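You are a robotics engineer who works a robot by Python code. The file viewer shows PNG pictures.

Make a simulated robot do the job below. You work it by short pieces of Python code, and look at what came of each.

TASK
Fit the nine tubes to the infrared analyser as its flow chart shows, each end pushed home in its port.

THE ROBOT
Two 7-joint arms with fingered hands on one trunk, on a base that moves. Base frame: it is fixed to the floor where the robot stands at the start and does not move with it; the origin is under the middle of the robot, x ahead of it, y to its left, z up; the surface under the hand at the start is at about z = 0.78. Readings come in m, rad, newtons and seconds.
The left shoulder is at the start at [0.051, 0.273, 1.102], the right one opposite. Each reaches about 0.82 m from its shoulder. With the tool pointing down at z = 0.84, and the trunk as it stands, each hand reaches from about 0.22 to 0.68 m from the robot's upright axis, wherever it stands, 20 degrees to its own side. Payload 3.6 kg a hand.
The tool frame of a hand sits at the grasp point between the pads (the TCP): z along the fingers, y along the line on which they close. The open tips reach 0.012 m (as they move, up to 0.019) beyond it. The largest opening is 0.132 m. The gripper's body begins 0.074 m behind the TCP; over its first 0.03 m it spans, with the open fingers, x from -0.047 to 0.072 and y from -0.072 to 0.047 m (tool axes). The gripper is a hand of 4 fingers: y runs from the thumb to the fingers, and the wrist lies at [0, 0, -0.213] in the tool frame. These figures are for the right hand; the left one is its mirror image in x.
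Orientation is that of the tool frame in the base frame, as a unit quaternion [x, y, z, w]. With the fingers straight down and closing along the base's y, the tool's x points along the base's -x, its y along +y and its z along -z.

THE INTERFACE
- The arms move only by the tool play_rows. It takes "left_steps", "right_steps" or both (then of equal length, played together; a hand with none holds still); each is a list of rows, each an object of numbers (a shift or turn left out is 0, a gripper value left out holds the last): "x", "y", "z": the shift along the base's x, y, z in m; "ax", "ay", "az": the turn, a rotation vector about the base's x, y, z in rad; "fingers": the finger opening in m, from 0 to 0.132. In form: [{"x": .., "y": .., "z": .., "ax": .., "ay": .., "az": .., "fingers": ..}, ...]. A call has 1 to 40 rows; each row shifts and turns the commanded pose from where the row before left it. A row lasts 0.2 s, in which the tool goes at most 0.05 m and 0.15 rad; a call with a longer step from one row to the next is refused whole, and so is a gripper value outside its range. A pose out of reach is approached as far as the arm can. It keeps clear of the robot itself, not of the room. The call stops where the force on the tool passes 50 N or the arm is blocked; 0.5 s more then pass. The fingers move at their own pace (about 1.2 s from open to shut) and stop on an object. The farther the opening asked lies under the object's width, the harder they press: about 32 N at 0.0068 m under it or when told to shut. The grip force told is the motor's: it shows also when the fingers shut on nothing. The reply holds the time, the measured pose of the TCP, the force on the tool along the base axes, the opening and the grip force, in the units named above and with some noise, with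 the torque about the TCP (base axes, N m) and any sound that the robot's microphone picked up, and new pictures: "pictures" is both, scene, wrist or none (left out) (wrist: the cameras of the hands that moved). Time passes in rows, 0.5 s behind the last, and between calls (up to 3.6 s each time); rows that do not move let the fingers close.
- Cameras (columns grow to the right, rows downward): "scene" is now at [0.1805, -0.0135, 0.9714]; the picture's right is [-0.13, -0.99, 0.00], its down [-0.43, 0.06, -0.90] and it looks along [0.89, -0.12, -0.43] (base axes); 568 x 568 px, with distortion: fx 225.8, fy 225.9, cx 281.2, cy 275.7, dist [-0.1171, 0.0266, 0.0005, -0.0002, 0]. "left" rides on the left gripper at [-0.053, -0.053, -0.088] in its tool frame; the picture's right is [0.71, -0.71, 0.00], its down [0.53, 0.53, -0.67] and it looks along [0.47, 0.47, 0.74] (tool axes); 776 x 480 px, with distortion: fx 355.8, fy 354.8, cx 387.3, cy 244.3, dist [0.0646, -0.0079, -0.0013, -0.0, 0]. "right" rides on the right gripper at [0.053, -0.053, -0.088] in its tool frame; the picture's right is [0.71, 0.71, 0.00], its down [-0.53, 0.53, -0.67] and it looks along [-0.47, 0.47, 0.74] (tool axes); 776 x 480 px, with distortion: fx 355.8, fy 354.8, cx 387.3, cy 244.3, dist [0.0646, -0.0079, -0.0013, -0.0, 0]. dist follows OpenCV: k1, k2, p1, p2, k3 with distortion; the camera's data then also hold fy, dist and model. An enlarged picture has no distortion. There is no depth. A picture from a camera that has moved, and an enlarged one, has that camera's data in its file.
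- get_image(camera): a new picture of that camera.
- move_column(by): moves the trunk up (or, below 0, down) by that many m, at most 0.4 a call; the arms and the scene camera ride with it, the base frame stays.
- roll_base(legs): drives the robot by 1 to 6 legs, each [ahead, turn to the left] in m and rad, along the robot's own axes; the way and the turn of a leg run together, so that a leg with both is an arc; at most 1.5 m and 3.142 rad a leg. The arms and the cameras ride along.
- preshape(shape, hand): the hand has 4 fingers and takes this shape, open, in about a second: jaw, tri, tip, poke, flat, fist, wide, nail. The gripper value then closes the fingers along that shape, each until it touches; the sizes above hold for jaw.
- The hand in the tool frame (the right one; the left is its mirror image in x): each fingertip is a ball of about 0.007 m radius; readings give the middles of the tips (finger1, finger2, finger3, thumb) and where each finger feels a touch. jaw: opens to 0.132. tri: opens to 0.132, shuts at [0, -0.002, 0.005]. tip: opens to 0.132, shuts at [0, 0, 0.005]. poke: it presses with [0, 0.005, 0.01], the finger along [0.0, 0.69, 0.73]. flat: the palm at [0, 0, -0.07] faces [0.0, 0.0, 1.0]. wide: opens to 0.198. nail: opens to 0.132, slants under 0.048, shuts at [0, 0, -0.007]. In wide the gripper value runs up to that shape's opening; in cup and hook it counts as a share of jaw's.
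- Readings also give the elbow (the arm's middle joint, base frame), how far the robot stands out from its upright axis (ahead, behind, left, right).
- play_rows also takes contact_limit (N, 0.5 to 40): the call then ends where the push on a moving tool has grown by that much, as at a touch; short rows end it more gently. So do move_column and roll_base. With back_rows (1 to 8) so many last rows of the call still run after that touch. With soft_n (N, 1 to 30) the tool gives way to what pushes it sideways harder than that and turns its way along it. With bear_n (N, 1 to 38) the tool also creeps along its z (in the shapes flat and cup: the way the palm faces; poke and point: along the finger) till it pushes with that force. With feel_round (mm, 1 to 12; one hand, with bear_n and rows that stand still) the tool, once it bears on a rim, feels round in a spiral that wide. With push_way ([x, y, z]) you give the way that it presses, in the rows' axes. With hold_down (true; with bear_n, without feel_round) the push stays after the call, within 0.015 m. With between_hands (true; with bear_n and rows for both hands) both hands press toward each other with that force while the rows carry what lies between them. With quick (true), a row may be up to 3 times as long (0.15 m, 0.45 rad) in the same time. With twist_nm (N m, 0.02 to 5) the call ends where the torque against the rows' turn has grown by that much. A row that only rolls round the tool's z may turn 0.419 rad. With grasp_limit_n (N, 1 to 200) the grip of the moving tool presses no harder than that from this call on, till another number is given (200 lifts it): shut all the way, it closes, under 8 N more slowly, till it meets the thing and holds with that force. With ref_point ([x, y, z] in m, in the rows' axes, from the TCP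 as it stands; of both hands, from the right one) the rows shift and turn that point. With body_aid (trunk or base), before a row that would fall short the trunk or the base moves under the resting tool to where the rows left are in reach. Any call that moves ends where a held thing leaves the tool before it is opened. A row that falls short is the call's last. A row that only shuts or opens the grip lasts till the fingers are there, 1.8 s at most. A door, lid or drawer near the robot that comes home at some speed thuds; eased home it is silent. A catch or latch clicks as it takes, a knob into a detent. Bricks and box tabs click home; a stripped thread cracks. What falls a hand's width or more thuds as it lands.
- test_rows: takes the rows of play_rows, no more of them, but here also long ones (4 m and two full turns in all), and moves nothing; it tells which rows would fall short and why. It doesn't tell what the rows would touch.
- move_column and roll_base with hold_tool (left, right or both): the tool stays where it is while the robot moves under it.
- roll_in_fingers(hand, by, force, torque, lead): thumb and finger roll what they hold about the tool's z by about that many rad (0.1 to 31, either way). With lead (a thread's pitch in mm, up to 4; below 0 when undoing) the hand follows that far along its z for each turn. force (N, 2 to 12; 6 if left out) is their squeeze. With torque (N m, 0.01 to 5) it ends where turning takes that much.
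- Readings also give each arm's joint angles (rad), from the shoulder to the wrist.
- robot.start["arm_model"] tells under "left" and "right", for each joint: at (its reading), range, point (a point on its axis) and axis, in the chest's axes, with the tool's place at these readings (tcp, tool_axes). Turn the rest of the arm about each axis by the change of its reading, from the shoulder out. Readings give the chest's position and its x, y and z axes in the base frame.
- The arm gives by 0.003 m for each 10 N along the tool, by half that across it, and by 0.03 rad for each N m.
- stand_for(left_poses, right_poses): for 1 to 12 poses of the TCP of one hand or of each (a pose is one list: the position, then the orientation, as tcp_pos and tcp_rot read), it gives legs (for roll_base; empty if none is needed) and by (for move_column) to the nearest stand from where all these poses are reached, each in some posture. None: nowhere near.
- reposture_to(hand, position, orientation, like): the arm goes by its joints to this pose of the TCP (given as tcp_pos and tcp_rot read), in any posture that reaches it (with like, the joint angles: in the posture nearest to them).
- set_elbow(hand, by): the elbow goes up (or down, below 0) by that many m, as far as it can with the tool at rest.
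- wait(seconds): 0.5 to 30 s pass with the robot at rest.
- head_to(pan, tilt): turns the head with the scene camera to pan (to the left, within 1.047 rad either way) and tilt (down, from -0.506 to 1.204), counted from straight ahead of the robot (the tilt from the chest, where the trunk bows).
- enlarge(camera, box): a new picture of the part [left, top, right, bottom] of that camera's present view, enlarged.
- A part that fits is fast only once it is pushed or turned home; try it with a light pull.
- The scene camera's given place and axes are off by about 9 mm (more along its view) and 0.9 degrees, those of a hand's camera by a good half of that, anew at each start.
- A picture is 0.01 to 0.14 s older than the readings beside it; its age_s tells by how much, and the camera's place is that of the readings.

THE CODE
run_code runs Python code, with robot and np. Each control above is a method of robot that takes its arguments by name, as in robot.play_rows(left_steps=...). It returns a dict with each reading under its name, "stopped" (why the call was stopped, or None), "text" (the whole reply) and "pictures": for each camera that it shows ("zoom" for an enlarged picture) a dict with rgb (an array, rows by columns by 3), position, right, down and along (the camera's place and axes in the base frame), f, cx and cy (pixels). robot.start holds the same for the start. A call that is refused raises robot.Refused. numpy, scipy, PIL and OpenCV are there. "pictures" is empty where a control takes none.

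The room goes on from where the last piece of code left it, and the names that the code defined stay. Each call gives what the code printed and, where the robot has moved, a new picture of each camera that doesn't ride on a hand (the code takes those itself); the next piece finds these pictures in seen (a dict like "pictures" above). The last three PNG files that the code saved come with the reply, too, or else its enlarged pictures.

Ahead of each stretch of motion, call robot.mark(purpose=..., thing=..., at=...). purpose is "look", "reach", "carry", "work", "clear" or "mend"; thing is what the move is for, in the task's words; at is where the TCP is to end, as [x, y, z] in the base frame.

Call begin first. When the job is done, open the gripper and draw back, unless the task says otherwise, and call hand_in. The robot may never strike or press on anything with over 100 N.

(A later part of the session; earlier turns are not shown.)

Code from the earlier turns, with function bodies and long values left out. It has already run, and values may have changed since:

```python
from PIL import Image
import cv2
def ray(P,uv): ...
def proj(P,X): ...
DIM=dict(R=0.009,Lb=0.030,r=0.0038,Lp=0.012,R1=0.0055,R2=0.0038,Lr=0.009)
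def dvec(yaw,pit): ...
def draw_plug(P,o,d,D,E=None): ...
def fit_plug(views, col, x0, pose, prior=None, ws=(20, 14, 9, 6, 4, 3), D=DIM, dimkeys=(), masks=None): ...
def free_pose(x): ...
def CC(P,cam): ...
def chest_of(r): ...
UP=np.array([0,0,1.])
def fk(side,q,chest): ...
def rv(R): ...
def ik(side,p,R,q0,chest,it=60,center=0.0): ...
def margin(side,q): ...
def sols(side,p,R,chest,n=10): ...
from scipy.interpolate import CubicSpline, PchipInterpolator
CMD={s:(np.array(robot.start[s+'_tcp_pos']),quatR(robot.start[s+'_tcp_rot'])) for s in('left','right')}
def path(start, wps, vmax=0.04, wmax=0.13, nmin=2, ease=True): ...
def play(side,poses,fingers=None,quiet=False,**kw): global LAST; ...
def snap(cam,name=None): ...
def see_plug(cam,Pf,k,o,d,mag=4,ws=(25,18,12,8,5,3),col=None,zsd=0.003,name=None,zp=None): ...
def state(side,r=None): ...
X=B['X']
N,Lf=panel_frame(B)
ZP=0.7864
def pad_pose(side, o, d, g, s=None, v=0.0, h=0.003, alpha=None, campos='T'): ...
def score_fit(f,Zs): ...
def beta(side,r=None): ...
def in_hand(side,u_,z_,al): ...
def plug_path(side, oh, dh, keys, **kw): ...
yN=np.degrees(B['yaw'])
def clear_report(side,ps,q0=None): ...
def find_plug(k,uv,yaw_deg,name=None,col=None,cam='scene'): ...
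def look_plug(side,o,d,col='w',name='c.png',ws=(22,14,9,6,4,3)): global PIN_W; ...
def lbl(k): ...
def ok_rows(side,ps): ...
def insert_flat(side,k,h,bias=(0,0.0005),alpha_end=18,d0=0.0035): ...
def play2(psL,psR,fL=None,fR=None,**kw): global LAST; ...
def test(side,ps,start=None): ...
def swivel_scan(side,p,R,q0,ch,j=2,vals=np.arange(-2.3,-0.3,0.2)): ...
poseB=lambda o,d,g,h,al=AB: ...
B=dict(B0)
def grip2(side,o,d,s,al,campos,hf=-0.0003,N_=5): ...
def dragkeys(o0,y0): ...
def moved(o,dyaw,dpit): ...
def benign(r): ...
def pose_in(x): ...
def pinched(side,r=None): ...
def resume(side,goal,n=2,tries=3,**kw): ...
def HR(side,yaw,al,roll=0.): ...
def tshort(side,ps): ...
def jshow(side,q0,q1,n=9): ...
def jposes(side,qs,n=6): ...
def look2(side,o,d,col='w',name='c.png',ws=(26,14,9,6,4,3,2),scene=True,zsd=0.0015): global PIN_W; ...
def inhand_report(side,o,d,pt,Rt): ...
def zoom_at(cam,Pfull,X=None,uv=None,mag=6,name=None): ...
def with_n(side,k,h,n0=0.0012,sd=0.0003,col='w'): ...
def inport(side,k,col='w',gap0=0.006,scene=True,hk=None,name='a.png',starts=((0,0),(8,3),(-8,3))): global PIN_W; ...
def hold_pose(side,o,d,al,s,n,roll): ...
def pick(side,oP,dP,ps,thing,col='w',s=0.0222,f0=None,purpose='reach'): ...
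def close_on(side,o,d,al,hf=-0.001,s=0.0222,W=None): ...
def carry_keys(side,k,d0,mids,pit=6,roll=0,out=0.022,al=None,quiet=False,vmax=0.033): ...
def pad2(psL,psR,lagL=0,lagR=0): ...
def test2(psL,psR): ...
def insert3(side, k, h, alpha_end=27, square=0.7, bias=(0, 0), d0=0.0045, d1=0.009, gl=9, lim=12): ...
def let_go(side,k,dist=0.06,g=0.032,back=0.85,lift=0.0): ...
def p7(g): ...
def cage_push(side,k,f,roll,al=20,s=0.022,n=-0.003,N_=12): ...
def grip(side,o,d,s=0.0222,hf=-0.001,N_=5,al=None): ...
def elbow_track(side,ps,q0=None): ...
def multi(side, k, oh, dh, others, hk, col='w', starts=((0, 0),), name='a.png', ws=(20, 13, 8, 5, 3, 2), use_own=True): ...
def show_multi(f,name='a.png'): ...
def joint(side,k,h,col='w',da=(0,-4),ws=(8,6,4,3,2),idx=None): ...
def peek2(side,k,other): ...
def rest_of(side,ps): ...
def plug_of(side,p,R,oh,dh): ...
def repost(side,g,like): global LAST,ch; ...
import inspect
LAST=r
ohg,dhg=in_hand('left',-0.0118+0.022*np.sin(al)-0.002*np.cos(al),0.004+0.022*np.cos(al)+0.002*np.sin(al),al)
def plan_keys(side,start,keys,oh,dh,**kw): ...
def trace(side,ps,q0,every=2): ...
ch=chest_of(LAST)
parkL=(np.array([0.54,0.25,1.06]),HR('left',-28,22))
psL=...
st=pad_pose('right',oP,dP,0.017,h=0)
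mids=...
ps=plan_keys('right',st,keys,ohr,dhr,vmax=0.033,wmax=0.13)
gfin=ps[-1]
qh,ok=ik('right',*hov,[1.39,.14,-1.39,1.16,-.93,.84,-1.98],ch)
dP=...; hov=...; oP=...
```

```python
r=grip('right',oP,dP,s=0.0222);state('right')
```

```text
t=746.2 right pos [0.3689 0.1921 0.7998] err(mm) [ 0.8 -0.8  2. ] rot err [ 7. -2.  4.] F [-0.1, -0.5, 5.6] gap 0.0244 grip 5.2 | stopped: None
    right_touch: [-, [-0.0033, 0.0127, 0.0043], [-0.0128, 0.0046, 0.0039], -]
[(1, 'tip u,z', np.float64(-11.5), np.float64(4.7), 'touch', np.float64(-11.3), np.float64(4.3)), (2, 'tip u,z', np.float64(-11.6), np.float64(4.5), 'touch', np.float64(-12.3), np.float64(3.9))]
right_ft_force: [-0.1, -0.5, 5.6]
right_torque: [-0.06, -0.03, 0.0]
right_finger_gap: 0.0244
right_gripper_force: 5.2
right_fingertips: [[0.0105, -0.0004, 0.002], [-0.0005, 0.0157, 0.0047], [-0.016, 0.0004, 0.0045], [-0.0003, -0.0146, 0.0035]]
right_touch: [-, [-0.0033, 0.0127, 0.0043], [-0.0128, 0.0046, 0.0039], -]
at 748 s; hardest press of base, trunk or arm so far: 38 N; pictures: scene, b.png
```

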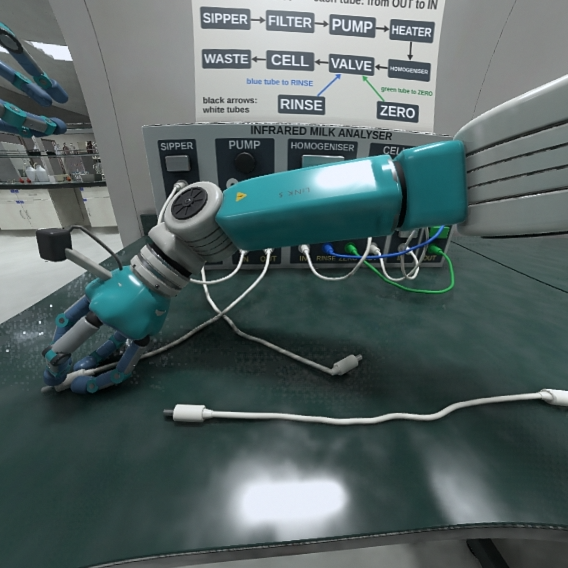

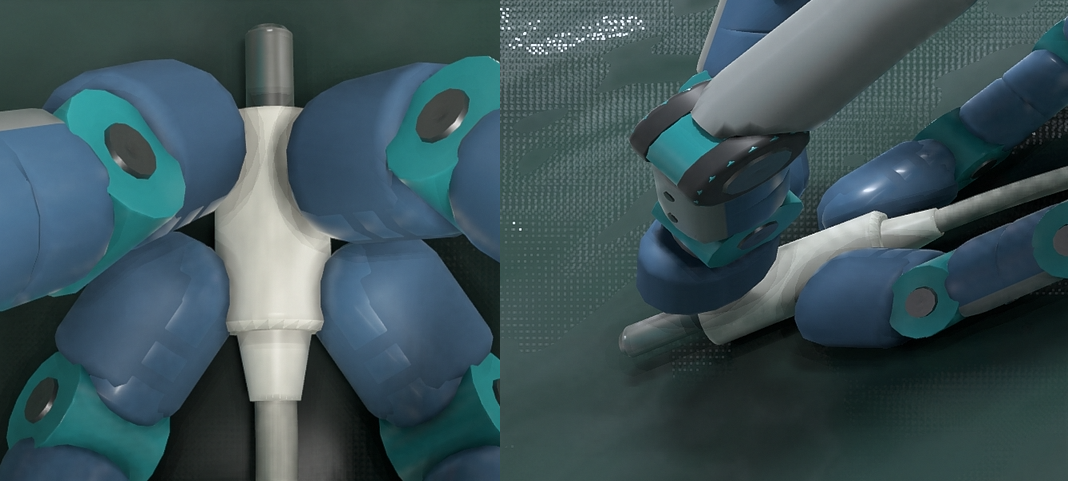

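```python
ch=chest_of(LAST)
ps,oh,dh=carry_keys('right','PUMP_IN',dP,mids,pit=0,roll=90,out=0.024)
Q=elbow_track('right',ps);E=np.array([fk('right',q[:7],ch)[2][3] for q in Q])
if ok_rows('right',ps) and E[:,2].min()>0.95:
    robot.mark(purpose='carry',thing='white tube end to '+lbl('PUMP_IN'),at=ps[-1][0].tolist())
    r=play('right',ps,grasp_limit_n=8);print(r['right_joint angles'],r['right_elbow']);beta('right')
    Pl=snap('left');Image.fromarray(Pl['pictures']['left']['rgb'] if 'pictures' in Pl else Pl['rgb']).save('c.png')
    if pinched('right'):
        h=multi('right','PUMP_IN',oh,dh,{'left':['PUMP_IN','PUMP_OUT']},['PUMP_IN'],starts=((0,0),(6,0),(-6,0),(0,8),(0,-8)),name='b.png')
```

```text
n 23 wrist min z 0.938, min to panel 0.191 | palm min z 0.860 | cam min z 0.939, to panel 0.082
every row is in reach
  margins [0.53 0.6  0.67 0.73 0.79 0.84 0.89 0.87 0.82 0.78 0.74 0.71 0.67 0.65 0.62 0.6  0.59 0.59 0.59 0.62 0.66 0.72 0.75] elbow z min 0.996
t=755.9 right pos [0.5888 0.0165 0.9548] err(mm) [0.  0.4 0.6] rot err [-2. -7. -2.] F [-0.6, 1.3, 0.9] gap 0.023 grip 7.7 | stopped: None
    right_touch: [-, [-0.003, 0.0133, 0.0045], [-0.0117, 0.0029, 0.0041], -]
[1.332, 0.646, -1.475, 1.789, -0.447, -0.883, -0.468] [0.3427, -0.3744, 1.0311]
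[(1, 'tip u,z', np.float64(-11.5), np.float64(4.7), 'touch', np.float64(-11.5), np.float64(4.5)), (2, 'tip u,z', np.float64(-9.1), np.float64(3.6), 'touch', np.float64(-10.3), np.float64(4.1))]
  right panel seen off (out,left,up) [-0.27  1.96  1.7 ] inliers {'PUMP_IN': 119}
  left panel seen off (out,left,up) [-0.36  0.3   2.37] inliers {'PUMP_IN': 120, 'PUMP_OUT': 93}
  starts [(90, [-1.8, -0.3], [23.6, -3.2, -0.7]), (90, [-1.8, -0.3], [23.6, -3.2, -0.7]), (90, [-1.8, -0.3], [23.6, -3.2, -0.7]), (28, [-0.8, -2.4], [23.8, -2.9, -2.4]), (21, [3.4, 6.2], [23.6, 0.6, 4.1])]
  in hand alpha 38.5 yaw -0.7 s 21.7 n 2.0 v -0.6
at 761 s; hardest press of base, trunk or arm so far: 38 N; pictures: scene, c.png, b.png
```

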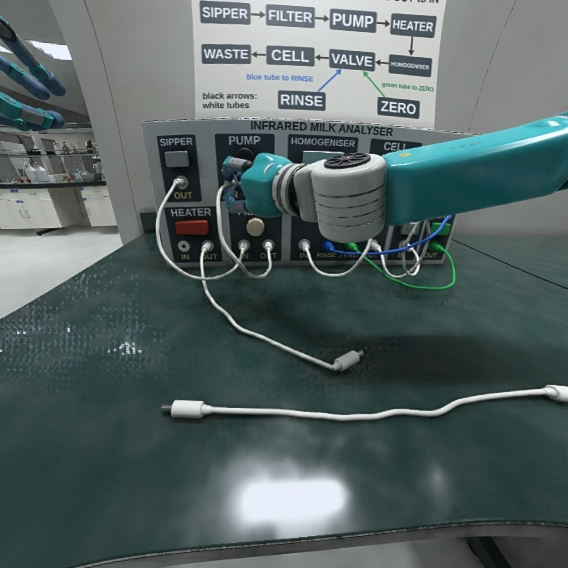

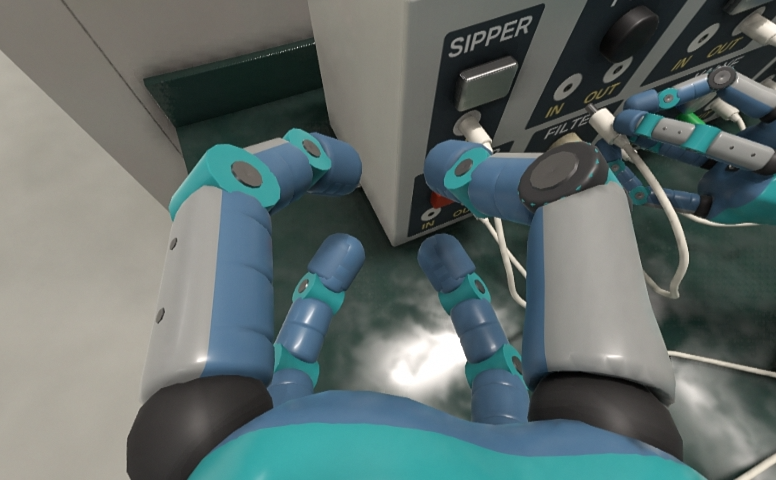

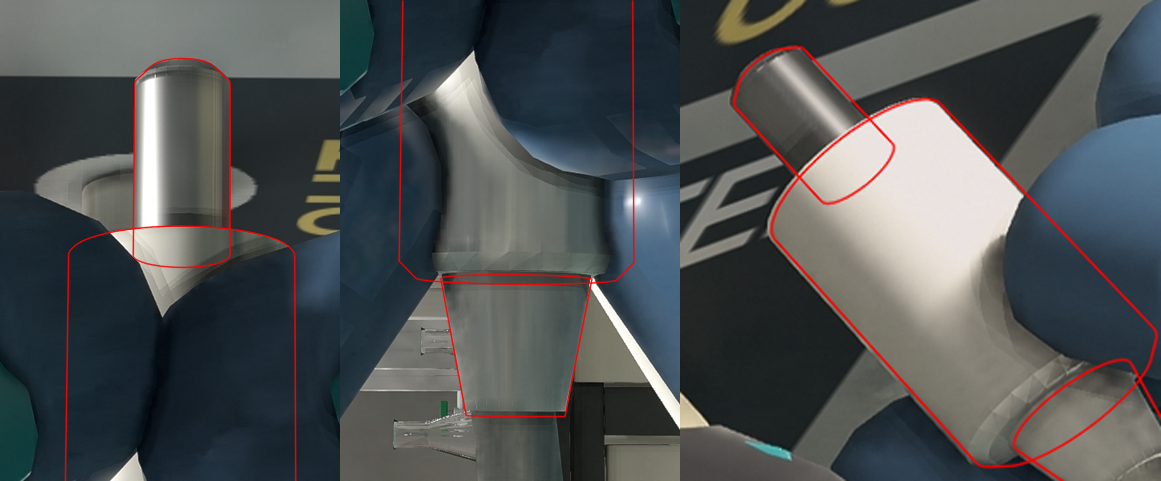

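```python
h2=joint('right','PUMP_IN',h)
if np.linalg.norm(h2['tip']-h['tip'])<0.0012:
    ok=insert3('right','PUMP_IN',h2,alpha_end=29,square=0.7,gl=12,lim=13)
    print(ok);state('right');peek2('right','PUMP_IN','left')
```

```text
170 [-2.  -0.2] [23.5 -3.  -0.7] [98, 18, 99] [0.3, 0.58, 0.35]
   170 [-2.  -0.2] [23.5 -3.  -0.7] [98, 18, 99] [0.3, 0.58, 0.35]
  in hand alpha 38.7 yaw -0.6 s 21.8 n 2.4 v -0.7
t=765.8 right pos [0.6194 0.015  0.9556] err(mm) [-0.7  1.3  1. ] rot err [-0.  6. 10.] F [-0.4, -0.4, 0.7] gap 0.0229 grip 8.6 | stopped: None
    right_touch: [-, [-0.0023, 0.0134, 0.0039], [-0.0121, 0.0044, 0.0047], -]
[(1, 'tip u,z', np.float64(-11.5), np.float64(4.7), 'touch', np.float64(-11.1), np.float64(3.9)), (2, 'tip u,z', np.float64(-10.7), np.float64(4.1), 'touch', np.float64(-11.7), np.float64(4.7))]
  flatten 9.1 deg (left 0.7), pin depth by travel 7.9 mm
t=767.5 right pos [0.624  0.0151 0.9558] err(mm) [-4.   1.9  1.2] rot err [-0.  7. 12.] F [-7.0, -1.2, -1.0] gap 0.0221 grip 11.7 | stopped: None
    right_touch: [-, [-0.0031, 0.0121, 0.0048], [-0.0127, 0.0039, 0.007], -]
    heard: snap
  SNAP
[(1, 'tip u,z', np.float64(-11.6), np.float64(2.9), 'touch', np.float64(-10.7), np.float64(4.8)), (2, 'tip u,z', np.float64(-10.3), np.float64(3.0), 'touch', np.float64(-11.7), np.float64(7.0))]
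True
right_ft_force: [-7.0, -1.2, -1.0]
right_torque: [0.01, -0.03, 0.1]
right_finger_gap: 0.0221
right_gripper_force: 11.7
right_fingertips: [[0.0045, 0.0003, -0.0016], [-0.0001, 0.0163, 0.0029], [-0.0138, 0.0007, 0.003], [0.0002, -0.0088, 0.0012]]
right_touch: [-, [-0.0031, 0.0121, 0.0048], [-0.0127, 0.0039, 0.007], -]
at 770 s; hardest press of base, trunk or arm so far: 38 N; pictures: scene, a.png, b.png
```

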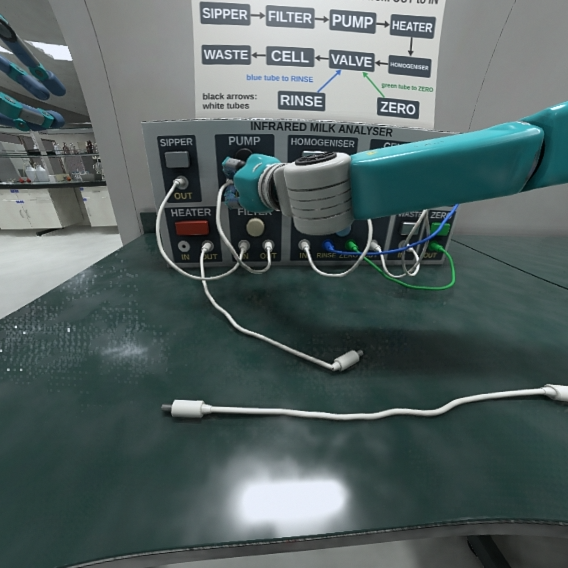

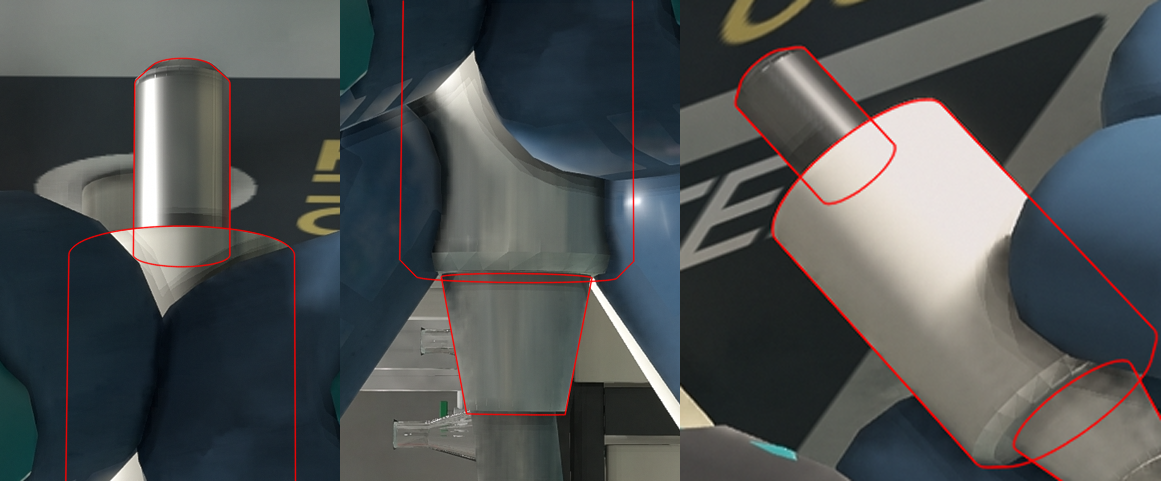

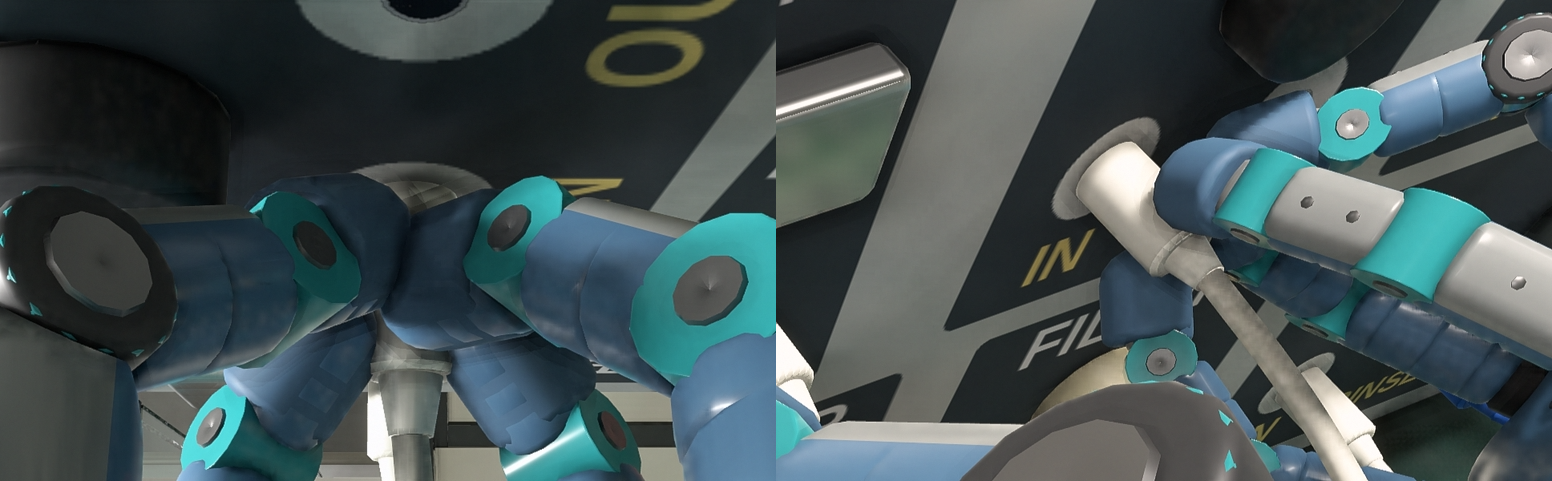

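```python
r=let_go('right','PUMP_IN',dist=0.07,back=0.75,lift=0.008)
park=(np.array([0.52,-0.25,1.085]),HR('right',22,28))
psR=path(CMD['right'],[(np.array([0.545,-0.08,1.015]),HR('right',yN+4,26,65)),(np.array([0.525,-0.17,1.065]),HR('right',10,26,28)),park])
clear_report('right',psR);Q=elbow_track('right',psR)
if ok_rows('right',psR):
    robot.mark(purpose='clear',thing='tube end in '+lbl('PUMP_IN'),at=park[0].tolist())
    r=play('right',psR);print(r['right_joint angles'],r['right_elbow'])
Pr=snap('right');Pl=snap('left');Ps=snap('scene')
rgb=lambda P,c:(P['pictures'][c]['rgb'] if 'pictures' in P else P['rgb'])
Image.fromarray(np.hstack([rgb(Pl,'left'),rgb(Pr,'right')])).save('a.png')
Z=zoom_at('scene',Ps,uv=(255,265),mag=2.3);Image.fromarray(cv2.resize(Z['rgb'],(1000,1000),interpolation=cv2.INTER_CUBIC)).save('b.png')
```

```text
every row is in reach
t=773.3 right pos [ 0.5695 -0.0161  0.9626] err(mm) [-1.3  1.1  0.5] rot err [-3. 11.  4.] F [0.0, 0.7, 0.6] gap 0.0339 grip 0.0 | stopped: None
n 15 wrist min z 0.975, min to panel 0.260 | palm min z 0.972 | cam min z 0.977, to panel 0.118
every row is in reach
  margins [0.53 0.44 0.37 0.31 0.27 0.24 0.22 0.21 0.2  0.2  0.21 0.22 0.23 0.25 0.26] elbow z min 1.051
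t=776.6 right pos [ 0.5195 -0.2501  1.0854] err(mm) [-0.5 -0.1  0.4] rot err [ 3.  3. -0.] F [0.1, 0.1, -0.3] gap 0.034 grip 0.2 | stopped: None
[2.402, 1.541, -2.215, 2.258, 0.876, -0.52, -2.595] [0.1547, -0.5257, 1.2632]
at 777 s; hardest press of base, trunk or arm so far: 38 N; pictures: scene, a.png, b.png
```

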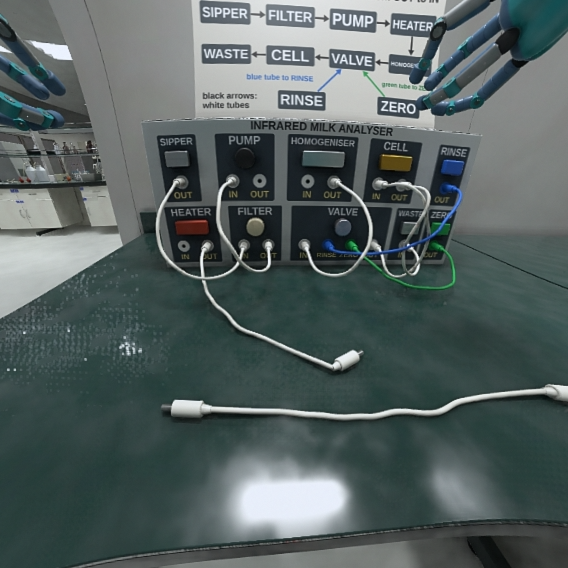

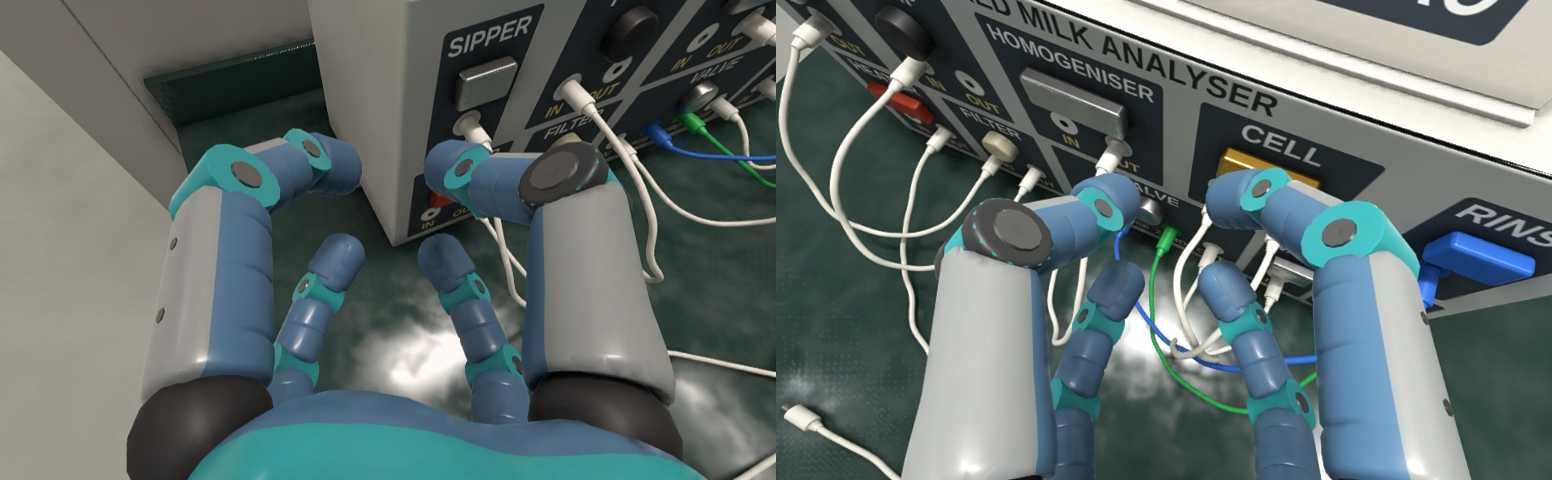

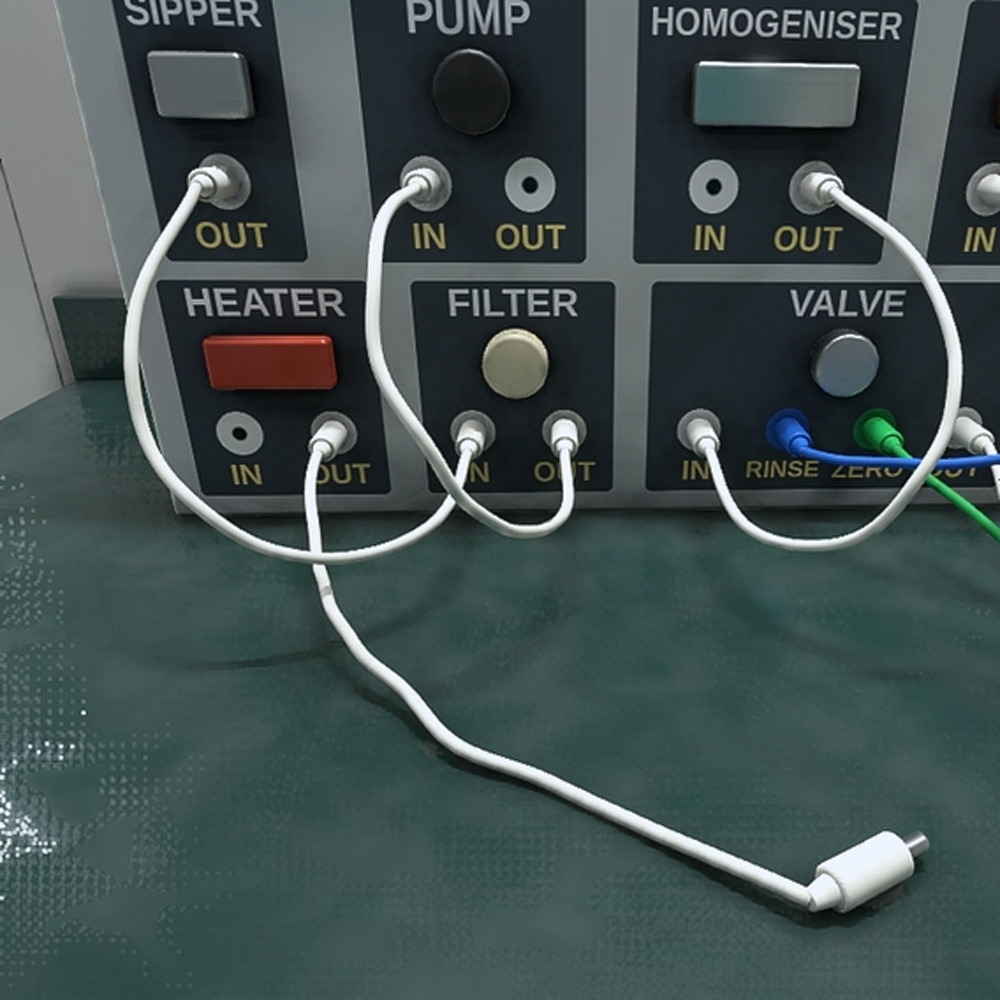

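```python
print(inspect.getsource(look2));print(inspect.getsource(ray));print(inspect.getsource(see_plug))
Zc=CC(Z,'scene');Rc_=CC(Pr,'right')
def tri_curve(cA,ptsA,cB,ptsB):
    B_=np.array(ptsB,float);t=np.r_[0,np.cumsum(np.linalg.norm(np.diff(B_,axis=0),axis=1))];Bd=PchipInterpolator(t,B_)(np.linspace(0,t[-1],300));out=[]
    pa,pb=np.array(cA['position']),np.array(cB['position']);RB=[ray(cB,u) for u in Bd]
    for u in ptsA:
        a=ray(cA,u);best=[]
        for b in RB:
            s=np.linalg.lstsq(np.stack([a,-b],1),pb-pa,rcond=None)[0];best.append((np.linalg.norm(pa+s[0]*a-pb-s[1]*b),pa+s[0]*a))
        e,p=min(best,key=lambda t:t[0]);out.append(p);print(p.round(3),'%.1f'%(e*1000))
    return np.array(out)
k_=568/1000
L1=tri_curve(Zc,[np.array(u)*k_ for u in [(200,190),(160,255),(135,320),(130,390),(150,460),(200,515),(280,552),(360,552),(430,525),(465,470)]],Rc_,[(u[0]-776,u[1]) for u in [(797,52),(785,110),(790,155),(820,195),(860,230),(905,235),(950,220),(985,180)]])
print()
L2=tri_curve(Zc,[np.array(u)*k_ for u in [(408,192),(380,235),(372,310),(380,375),(420,440),(470,505),(525,532)]],Rc_,[(u[0]-776,u[1]) for u in [(893,90),(850,135),(835,180),(843,225),(880,260),(930,270),(975,255)]])
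oP,dP=find_plug('T2R',(349,360),-55,name='a.png',col='w');print(oP,np.degrees(np.arctan2(dP[1],dP[0])))
```

```text
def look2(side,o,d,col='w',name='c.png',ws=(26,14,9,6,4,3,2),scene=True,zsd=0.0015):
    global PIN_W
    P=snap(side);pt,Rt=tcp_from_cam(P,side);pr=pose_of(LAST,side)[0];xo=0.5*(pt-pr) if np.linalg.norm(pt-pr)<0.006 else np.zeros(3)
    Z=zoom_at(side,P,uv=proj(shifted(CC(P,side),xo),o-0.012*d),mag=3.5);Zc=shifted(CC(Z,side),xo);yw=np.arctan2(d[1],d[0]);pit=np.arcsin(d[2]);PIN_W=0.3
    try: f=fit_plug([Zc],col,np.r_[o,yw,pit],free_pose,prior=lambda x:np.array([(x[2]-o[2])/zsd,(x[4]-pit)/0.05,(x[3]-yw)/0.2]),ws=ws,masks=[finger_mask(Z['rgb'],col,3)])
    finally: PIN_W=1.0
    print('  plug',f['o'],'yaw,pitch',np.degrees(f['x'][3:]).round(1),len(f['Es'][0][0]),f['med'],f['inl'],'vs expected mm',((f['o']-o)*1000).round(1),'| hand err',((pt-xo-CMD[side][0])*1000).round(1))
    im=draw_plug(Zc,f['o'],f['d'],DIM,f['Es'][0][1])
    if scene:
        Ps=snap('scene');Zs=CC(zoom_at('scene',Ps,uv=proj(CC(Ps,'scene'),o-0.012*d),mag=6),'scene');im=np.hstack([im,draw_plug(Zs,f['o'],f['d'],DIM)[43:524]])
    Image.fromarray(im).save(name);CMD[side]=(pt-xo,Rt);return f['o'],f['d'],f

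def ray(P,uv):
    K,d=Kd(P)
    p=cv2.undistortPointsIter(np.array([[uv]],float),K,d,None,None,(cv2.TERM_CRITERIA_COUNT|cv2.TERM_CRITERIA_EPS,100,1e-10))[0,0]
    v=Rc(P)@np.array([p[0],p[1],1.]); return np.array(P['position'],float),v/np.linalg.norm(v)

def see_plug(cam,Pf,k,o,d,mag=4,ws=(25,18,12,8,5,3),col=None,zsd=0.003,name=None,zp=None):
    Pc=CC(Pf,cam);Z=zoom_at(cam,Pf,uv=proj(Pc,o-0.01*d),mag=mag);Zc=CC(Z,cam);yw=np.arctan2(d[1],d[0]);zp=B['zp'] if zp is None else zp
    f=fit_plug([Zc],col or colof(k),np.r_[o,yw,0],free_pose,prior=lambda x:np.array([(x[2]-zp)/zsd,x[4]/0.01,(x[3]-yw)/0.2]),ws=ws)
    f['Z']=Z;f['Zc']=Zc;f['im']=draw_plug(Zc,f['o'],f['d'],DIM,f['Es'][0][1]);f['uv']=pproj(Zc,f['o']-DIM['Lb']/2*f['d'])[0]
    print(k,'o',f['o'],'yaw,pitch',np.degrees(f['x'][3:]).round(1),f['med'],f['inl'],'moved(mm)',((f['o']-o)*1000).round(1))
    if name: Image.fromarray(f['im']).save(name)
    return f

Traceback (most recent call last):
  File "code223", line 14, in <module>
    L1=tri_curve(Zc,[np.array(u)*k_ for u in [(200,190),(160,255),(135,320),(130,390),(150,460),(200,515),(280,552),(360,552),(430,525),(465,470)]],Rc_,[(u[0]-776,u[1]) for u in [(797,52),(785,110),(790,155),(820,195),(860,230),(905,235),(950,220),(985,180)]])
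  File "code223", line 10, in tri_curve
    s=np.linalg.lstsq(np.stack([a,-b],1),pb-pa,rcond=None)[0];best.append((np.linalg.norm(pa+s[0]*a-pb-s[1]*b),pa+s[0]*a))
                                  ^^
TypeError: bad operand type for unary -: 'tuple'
at 777 s; hardest press of base, trunk or arm so far: 38 N; pictures: none, as the robot has not moved
```

```python
def tri_curve(cA,ptsA,cB,ptsB):
    B_=np.array(ptsB,float);t=np.r_[0,np.cumsum(np.linalg.norm(np.diff(B_,axis=0),axis=1))];Bd=PchipInterpolator(t,B_)(np.linspace(0,t[-1],300));out=[]
    pa,pb=np.array(cA['position']),np.array(cB['position']);RB=[ray(cB,u)[1] for u in Bd]
    for u in ptsA:
        a=ray(cA,u)[1];best=[]
        for b in RB:
            s=np.linalg.lstsq(np.stack([a,-b],1),pb-pa,rcond=None)[0];best.append((np.linalg.norm(pa+s[0]*a-pb-s[1]*b),pa+s[0]*a))
        e,p=min(best,key=lambda t:t[0]);out.append(p);print(p.round(3),'%.1f'%(e*1000))
    return np.array(out)
L1=tri_curve(Zc,[np.array(u)*k_ for u in [(200,190),(160,255),(135,320),(130,390),(150,460),(200,515),(280,552),(360,552),(430,525),(465,470)]],Rc_,[(u[0]-776,u[1]) for u in [(797,52),(785,110),(790,155),(820,195),(860,230),(905,235),(950,220),(985,180)]])
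print()
L2=tri_curve(Zc,[np.array(u)*k_ for u in [(408,192),(380,235),(372,310),(380,375),(420,440),(470,505),(525,532)]],Rc_,[(u[0]-776,u[1]) for u in [(893,90),(850,135),(835,180),(843,225),(880,260),(930,270),(975,255)]])
oP,dP=find_plug('T2R',(349,360),-55,name='a.png',col='w');print(oP,np.degrees(np.arctan2(dP[1],dP[0])))
Ps=snap('scene');Zp=CC(zoom_at('scene',Ps,uv=(347,362),mag=6),'scene');yw=np.arctan2(dP[1],dP[0])
for p0_ in (0,0.15,0.3):
    f=fit_plug([Zp],'w',np.r_[oP+[0,0,0.025*p0_],yw,p0_],free_pose,prior=lambda x:np.array([(x[2]-0.025*np.sin(x[4])-ZP)/0.0007,(x[3]-yw)/0.3]),ws=(20,14,9,6,4,3,2));print(f['o'],np.degrees(f['x'][3:]),f['med'],f['inl'],score_fit(f,[Zp]))
Image.fromarray(draw_plug(Zp,f['o'],f['d'],DIM,f['Es'][0][1])).save('b.png')
```

```text
[0.598 0.116 0.954] 0.1
[0.572 0.129 0.931] 0.1
[0.552 0.136 0.909] 0.2
[0.531 0.135 0.887] 0.1
[0.52  0.129 0.862] 0.1
[0.506 0.11  0.844] 0.4
[0.507 0.084 0.827] 0.1
[0.519 0.056 0.819] 0.2
[0.554 0.03  0.815] 0.0
[0.538 0.011 0.847] 0.1

[0.54  0.025 0.957] 0.0
[0.531 0.036 0.943] 0.1
[0.508 0.038 0.92 ] 0.2
[0.492 0.035 0.901] 0.3
[0.483 0.023 0.88 ] 0.2
[0.486 0.007 0.853] 0.3
[ 0.502 -0.013  0.833] 0.0
T2R o [ 0.3672 -0.1166  0.7863] yaw,pitch [-66.7   0. ] [0.11] [0.98] moved(mm) [-2.5  1.6  0.1]
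[ 0.3672 -0.1166  0.7864] -66.65315654942918
[ 0.367  -0.1166  0.7864] [-66.7633   0.1667] [0.11] [1.0] 75.36866472191102
[ 0.367  -0.1166  0.7864] [-66.7633   0.1667] [0.11] [1.0] 75.36871167671599
[ 0.367  -0.1166  0.7864] [-66.7633   0.1667] [0.11] [1.0] 75.36871283988806
at 777 s; hardest press of base, trunk or arm so far: 38 N; pictures: a.png, b.png
```

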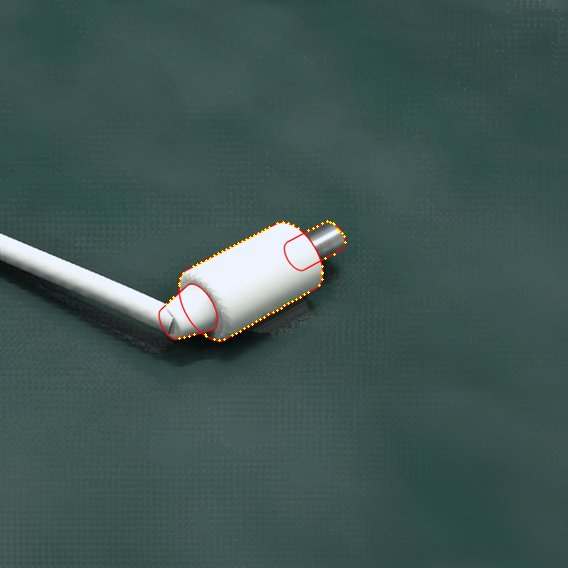

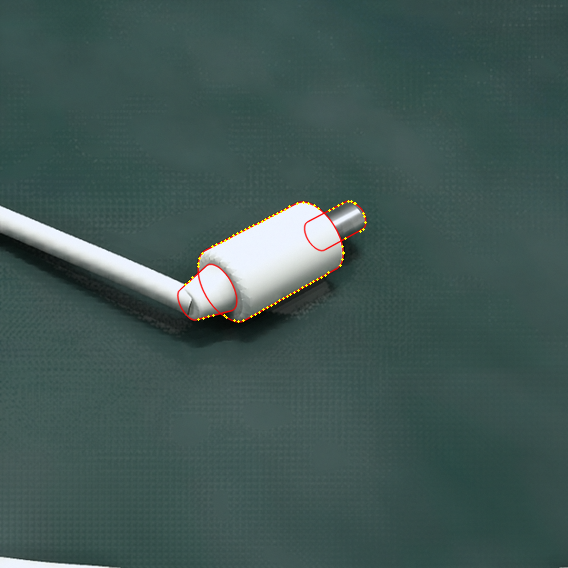

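```python
ch=chest_of(LAST);CMD['left']=parkL
oP=np.array([0.367,-0.1166,ZP]);dP=dvec(np.radians(-66.7),0)
hov=pad_pose('left',oP,dP,0.034,h=0.02)
psL=path(CMD['left'],[(np.array([0.46,0.12,1.02]),HR('left',-42,26)),(np.array([0.385,-0.04,0.92]),HR('left',-58,33)),(hov[0]+[-0.001,0.006,0.032],HR('left',-65,37)),hov])
print(len(psL));QL=trace('left',psL,np.array(LAST['left_joint angles']),every=3);print(tshort('left',psL))
st=pad_pose('left',oP,dP,0.017,h=0)
mids=[((0.395,-0.112,0.84),-54,5,-10),((0.455,-0.098,0.897),-34,7,-30),((0.52,-0.097,0.938),-17,5,-48),((0.57,-0.105,0.952),-7,2,-57)]
dT=dvec(B['yaw'],0);oT=X['HOM_IN']-0.024*N-0.012*dT
keys=[(oP,-66.7,0,0),(oP+[0,0,0.018],-66.7,1.5,0)]+[(np.array(m[0]),m[1],m[2],m[3]) for m in mids]+[(oT,yN,0,-60)]
ps=plan_keys('left',st,keys,ohg,dhg,vmax=0.033,wmax=0.13);print(len(ps))
qs,_=ik('left',*st,QL[-1,:7],ch)
Q=trace('left',ps,qs)
```

```text
14
0 tcp [0.529 0.234 1.057] q [ 1.84  1.58 -1.74  2.25  0.61 -0.44 -2.58] 1 m 0.26 el [0.17 0.54 1.21] wr [0.36 0.33 1.14]
3 tcp [0.47  0.138 1.027] q [ 1.8   1.41 -1.67  2.41  0.5  -0.57 -2.47] 1 m 0.10 el [0.22 0.52 1.2 ] wr [0.32 0.26 1.12]
6 tcp [0.422 0.043 0.981] q [ 1.74  1.09 -1.64  2.43  0.42 -0.74 -2.39] 1 m 0.08 el [0.3  0.46 1.18] wr [0.3  0.18 1.08]
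9 tcp [ 0.383 -0.045  0.916] q [ 1.67  0.74 -1.66  2.3   0.35 -0.81 -2.39] 1 m 0.21 el [0.35 0.37 1.14] wr [0.29 0.11 1.03]
12 tcp [ 0.36  -0.101  0.835] q [ 1.58  0.49 -1.74  2.09  0.27 -0.73 -2.45] 1 m 0.42 el [0.37 0.31 1.08] wr [0.29 0.05 0.96]
13 tcp [ 0.361 -0.102  0.824] q [ 1.55  0.48 -1.75  2.07  0.25 -0.71 -2.46] 1 m 0.45 el [0.36 0.31 1.08] wr [0.29 0.05 0.95]
every row is in reach
14
0 tcp [ 0.36  -0.1    0.815] q [ 1.5   0.48 -1.75  2.06  0.18 -0.72 -2.45] 1 m 0.45 el [0.36 0.31 1.06] wr [0.29 0.06 0.94]
2 tcp [ 0.381 -0.096  0.847] q [ 1.45  0.53 -1.64  2.1   0.2  -0.79 -2.33] 1 m 0.42 el [0.36 0.33 1.05] wr [0.3  0.06 0.96]
4 tcp [ 0.409 -0.088  0.877] q [ 1.39  0.58 -1.52  2.1   0.23 -0.83 -2.2 ] 1 m 0.41 el [0.35 0.35 1.04] wr [0.31 0.07 0.98]
6 tcp [ 0.442 -0.081  0.906] q [ 1.33  0.6  -1.39  2.08  0.24 -0.85 -2.07] 1 m 0.44 el [0.35 0.36 1.03] wr [0.33 0.07 1.  ]
8 tcp [ 0.479 -0.081  0.932] q [ 1.28  0.57 -1.27  2.01  0.25 -0.88 -1.93] 1 m 0.51 el [0.35 0.36 1.01] wr [0.35 0.07 1.01]
10 tcp [ 0.523 -0.084  0.952] q [ 1.23  0.5  -1.16  1.89  0.22 -0.91 -1.8 ] 1 m 0.63 el [0.34 0.34 1.  ] wr [0.37 0.05 1.02]
12 tcp [ 0.572 -0.095  0.961] q [ 1.24  0.39 -1.09  1.69  0.2  -0.91 -1.71] 1 m 0.79 el [0.35 0.31 0.99] wr [0.41 0.03 1.02]
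13 tcp [ 0.582 -0.098  0.961] q [ 1.25  0.37 -1.08  1.64  0.21 -0.9  -1.7 ] 1 m 0.78 el [0.35 0.3  0.99] wr [0.42 0.02 1.03]
at 777 s; hardest press of base, trunk or arm so far: 38 N; pictures: scene
```

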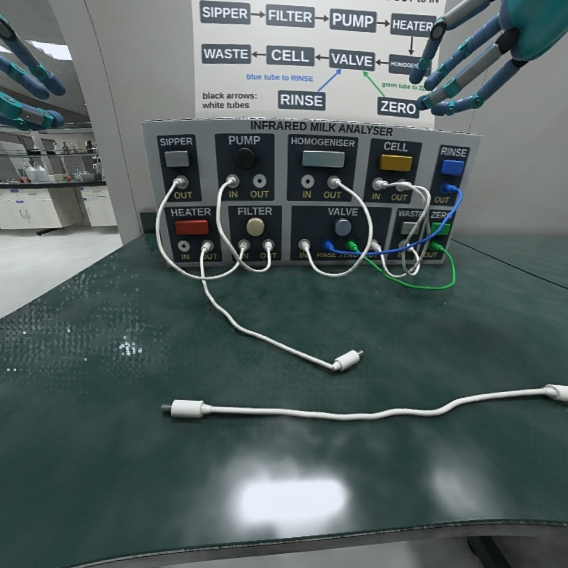

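```python
psL=path(CMD['left'],[(np.array([0.475,0.115,1.025]),HR('left',-42,26)),(np.array([0.395,-0.045,0.925]),HR('left',-58,33)),(hov[0]+[-0.001,0.006,0.032],HR('left',-65,37)),hov])
Q=elbow_track('left',psL)
if ok_rows('left',psL):
    robot.mark(purpose='reach',thing='white tube end for '+lbl('HOM_IN'),at=st[0].tolist())
    r=play('left',psL);print(r['left_joint angles'],r['left_elbow'])
    if not r['stopped']: oP,dP,f=look_plug('left',oP,dP)
```

```text
margins [0.27 0.22 0.18 0.16 0.14 0.13 0.14 0.17 0.2  0.25 0.29 0.36 0.42 0.45] elbow z min 1.074
t=779.8 left pos [ 0.3614 -0.101   0.8238] err(mm) [0.5 1.3 0.2] rot err [-1.  1.  0.] F [-0.9, 0.2, -0.3] gap 0.0343 grip 0.2 | stopped: None
[1.538, 0.476, -1.754, 2.058, 0.236, -0.705, -2.459] [0.3655, 0.3082, 1.0825]
  plug [ 0.3673 -0.1164  0.7864] yaw -66.7 118 [0.12] [0.95] vs expected mm [ 0.3  0.2 -0. ] | hand err [1.  1.3 0.8]
at 780 s; hardest press of base, trunk or arm so far: 38 N; pictures: scene, c.png
```

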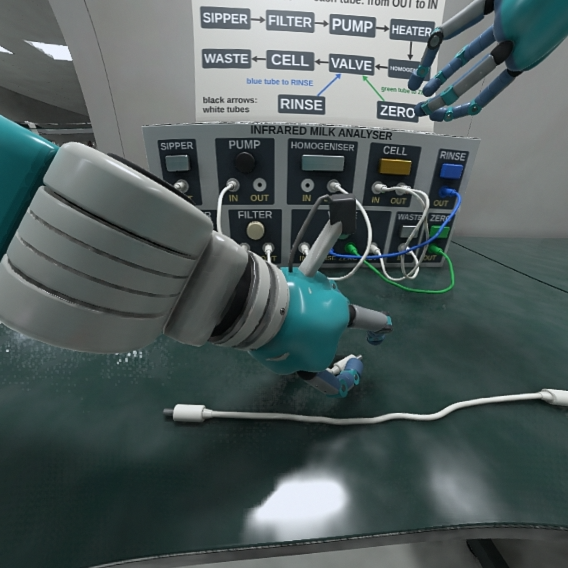

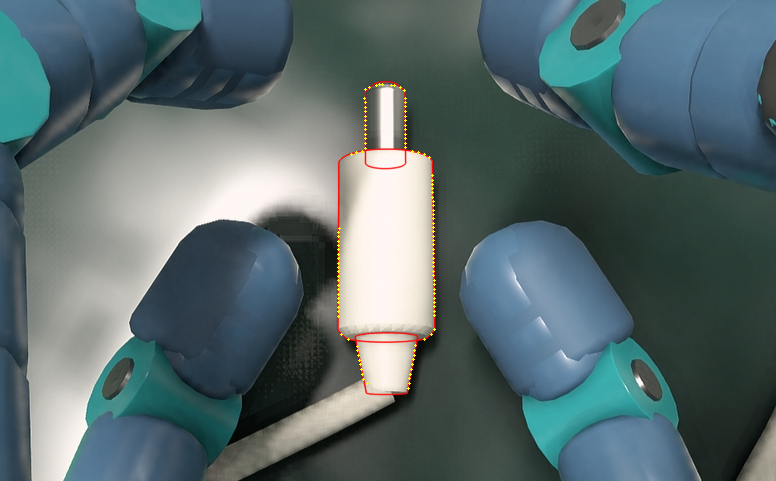

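```python
al=np.radians(46)
pp=lambda gp,h_,a:pad_pose('left',oP,dP,gp,0.0222,0,h_,np.radians(a));hf=-0.001
W=[(None,0.034,0.014,41.5),(None,0.034,0.0075,45),(0.030,0.030,0.0035+0.5*hf,46),(0.026,0.026,0.002+hf,46),(0.022,0.022,0.0008+hf,46),(0.018,0.019,0.0003+hf,46),(0.0,0.017,hf,46)]
ps=[pp(gp,h_,a) for g,gp,h_,a in W];ps.append(ps[-1])
print(tshort('left',ps));Q=elbow_track('left',ps)
if ok_rows('left',ps):
    r=play('left',ps,fingers=[w[0] for w in W]+[0.0],grasp_limit_n=5);beta('left');state('left')
    P=snap('left');Z=zoom_at('left',P,uv=(388,245),mag=3);Ps=snap('scene')
    Image.fromarray(np.hstack([Z['rgb'][:,138:638],zoom_at('scene',Ps,uv=proj(CC(Ps,'scene'),oP-0.015*dP+0.01*UP),mag=6)['rgb'][43:524]])).save('b.png')
```

```text
every row is in reach
  margins [0.49 0.51 0.51 0.51 0.51 0.51 0.51 0.51] elbow z min 1.089
t=783.0 left pos [ 0.3596 -0.1005  0.7988] err(mm) [-1.   0.4  1.7] rot err [ 1.  0. -0.] F [-0.5, -0.1, 2.3] gap 0.0213 grip 5.1 | stopped: stopped in row 8 (left hand): the held thing left the tool; the commanded pose is now the measured one
    left_touch: [[-0.0086, -0.0011, 0.0095], [0.003, 0.0121, 0.0043], [0.0152, 0.0023, 0.0057], -]
    stopped in row 8 (left hand): the held thing left the tool; the commanded pose is now the measured one
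[(0, 'tip u,z', np.float64(7.1), np.float64(1.9), 'touch', np.float64(6.9), np.float64(9.5)), (1, 'tip u,z', np.float64(-11.7), np.float64(3.7), 'touch', np.float64(-10.7), np.float64(4.3)), (2, 'tip u,z', np.float64(-11.2), np.float64(4.0), 'touch', np.float64(-12.4), np.float64(5.7))]
left_ft_force: [-0.5, -0.1, 2.3]
left_torque: [-0.02, 0.0, 0.0]
left_finger_gap: 0.0213
left_gripper_force: 5.1
left_fingertips: [[-0.0104, 0.0004, 0.0019], [0.0001, 0.0165, 0.0037], [0.0165, -0.0007, 0.004], [-0.0002, -0.0113, 0.0034]]
left_touch: [[-0.0086, -0.0011, 0.0095], [0.003, 0.0121, 0.0043], [0.0152, 0.0023, 0.0057], -]
at 783 s; hardest press of base, trunk or arm so far: 38 N; pictures: scene, b.png
```

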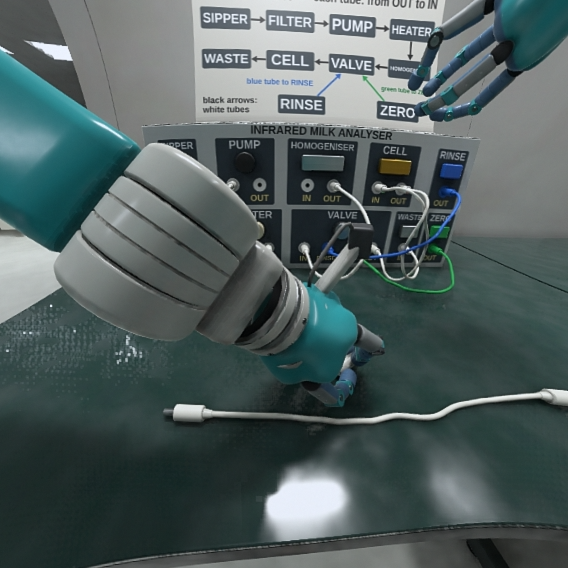

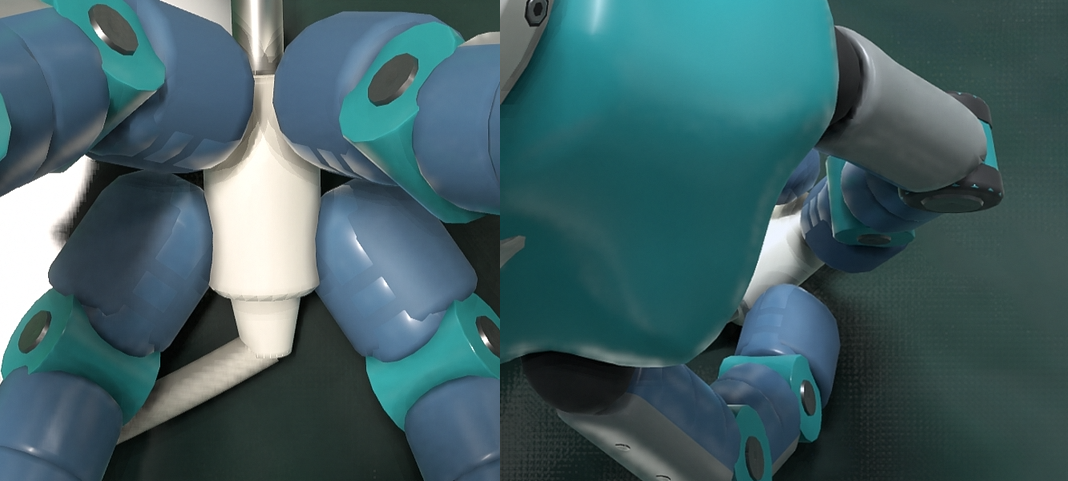

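```python
def carry_run(side,ps,gl,tries=4):
    for i in range(tries):
        r=play(side,ps,**({'grasp_limit_n':gl} if i==0 else {}))
        if not(r['stopped'] and 'left the tool' in r['stopped'] and pinched(side)): break
        ps=rest_of(side,ps)
    return r
ch=chest_of(LAST)
oh,dh=in_hand('left',-0.0118+0.022*np.sin(al)-0.002*np.cos(al),0.004+0.022*np.cos(al)+0.002*np.sin(al),al)
p0,R0=CMD['left'];o0=p0+R0@oh;print(o0,oP)
mids=[((0.395,-0.112,0.84),-54,6,-10),((0.455,-0.098,0.897),-33,9,-30),((0.52,-0.098,0.938),-14,7,-50),((0.57,-0.108,0.951),-2,4,-60)]
dT=dvec(B['yaw']+np.radians(5),np.radians(2.5));oT=X['HOM_IN']-0.024*N-0.012*dT
keys=[(o0,-66.7,0,0),(o0+[0,0,0.018],-66.7,1.5,0)]+[(np.array(m[0]),m[1],m[2],m[3]) for m in mids]+[(oT,yN+5,2.5,-63)]
ps=plug_path('left',oh,dh,keys,vmax=0.03,wmax=0.12);clear_report('left',ps)
Q=elbow_track('left',ps);E=np.array([fk('left',q[:7],ch)[2][3] for q in Q])
if ok_rows('left',ps) and E[:,2].min()>0.95:
    robot.mark(purpose='carry',thing='white tube end to '+lbl('HOM_IN'),at=ps[-1][0].tolist())
    r=carry_run('left',ps,8);print(r['left_joint angles'],r['left_elbow']);beta('left')
    Pr=snap('right');Image.fromarray(rgb(Pr,'right')).save('c.png')
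    if pinched('left') and not r['stopped']:
        h=multi('left','HOM_IN',oh,dh,{'right':['HOM_IN']},['HOM_IN'],starts=((0,0),(6,0),(-6,0),(0,8),(0,-8)),name='b.png')
```

```text
[ 0.366  -0.1155  0.7857] [ 0.3673 -0.1164  0.7864]
n 16 wrist min z 0.963, min to panel 0.216 | palm min z 0.869 | cam min z 0.942, to panel 0.074
every row is in reach
  margins [0.5  0.47 0.47 0.47 0.47 0.47 0.47 0.49 0.52 0.55 0.58 0.63 0.69 0.78 0.81 0.8 ] elbow z min 0.997
t=786.7 left pos [ 0.5838 -0.1018  0.9577] err(mm) [ 1.6 -1.3 -1.1] rot err [ 1. -4.  4.] F [0.2, -0.1, -0.9] gap 0.0187 grip 7.6 | stopped: None
    left_touch: [-, [0.002, 0.0117, 0.0042], [0.013, 0.0029, 0.0039], -]
[1.257, 0.398, -1.119, 1.616, 0.236, -0.785, -1.648] [0.3447, 0.3061, 0.9984]
[(1, 'tip u,z', np.float64(-10.1), np.float64(3.9), 'touch', np.float64(-9.7), np.float64(4.2)), (2, 'tip u,z', np.float64(-11.6), np.float64(4.8), 'touch', np.float64(-11.2), np.float64(3.9))]
  left panel seen off (out,left,up) [-0.99  1.65  2.35] inliers {'HOM_IN': 120}
  right panel seen off (out,left,up) [-0.33 -0.4   0.25] inliers {'HOM_IN': 95}
  starts [(98, [13.0, 7.6], [24.7, 3.6, 2.0]), (88, [9.6, 5.9], [23.5, 3.4, 1.9]), (68, [14.5, 8.3], [25.2, 7.4, 3.7]), (34, [13.3, 15.9], [25.7, 3.8, 5.4]), (21, [11.8, -1.1], [24.4, 6.7, -2.4])]
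  in hand alpha 55.2 yaw -0.9 s 21.0 n 0.8 v -1.2
at 787 s; hardest press of base, trunk or arm so far: 38 N; pictures: scene, c.png, b.png
```

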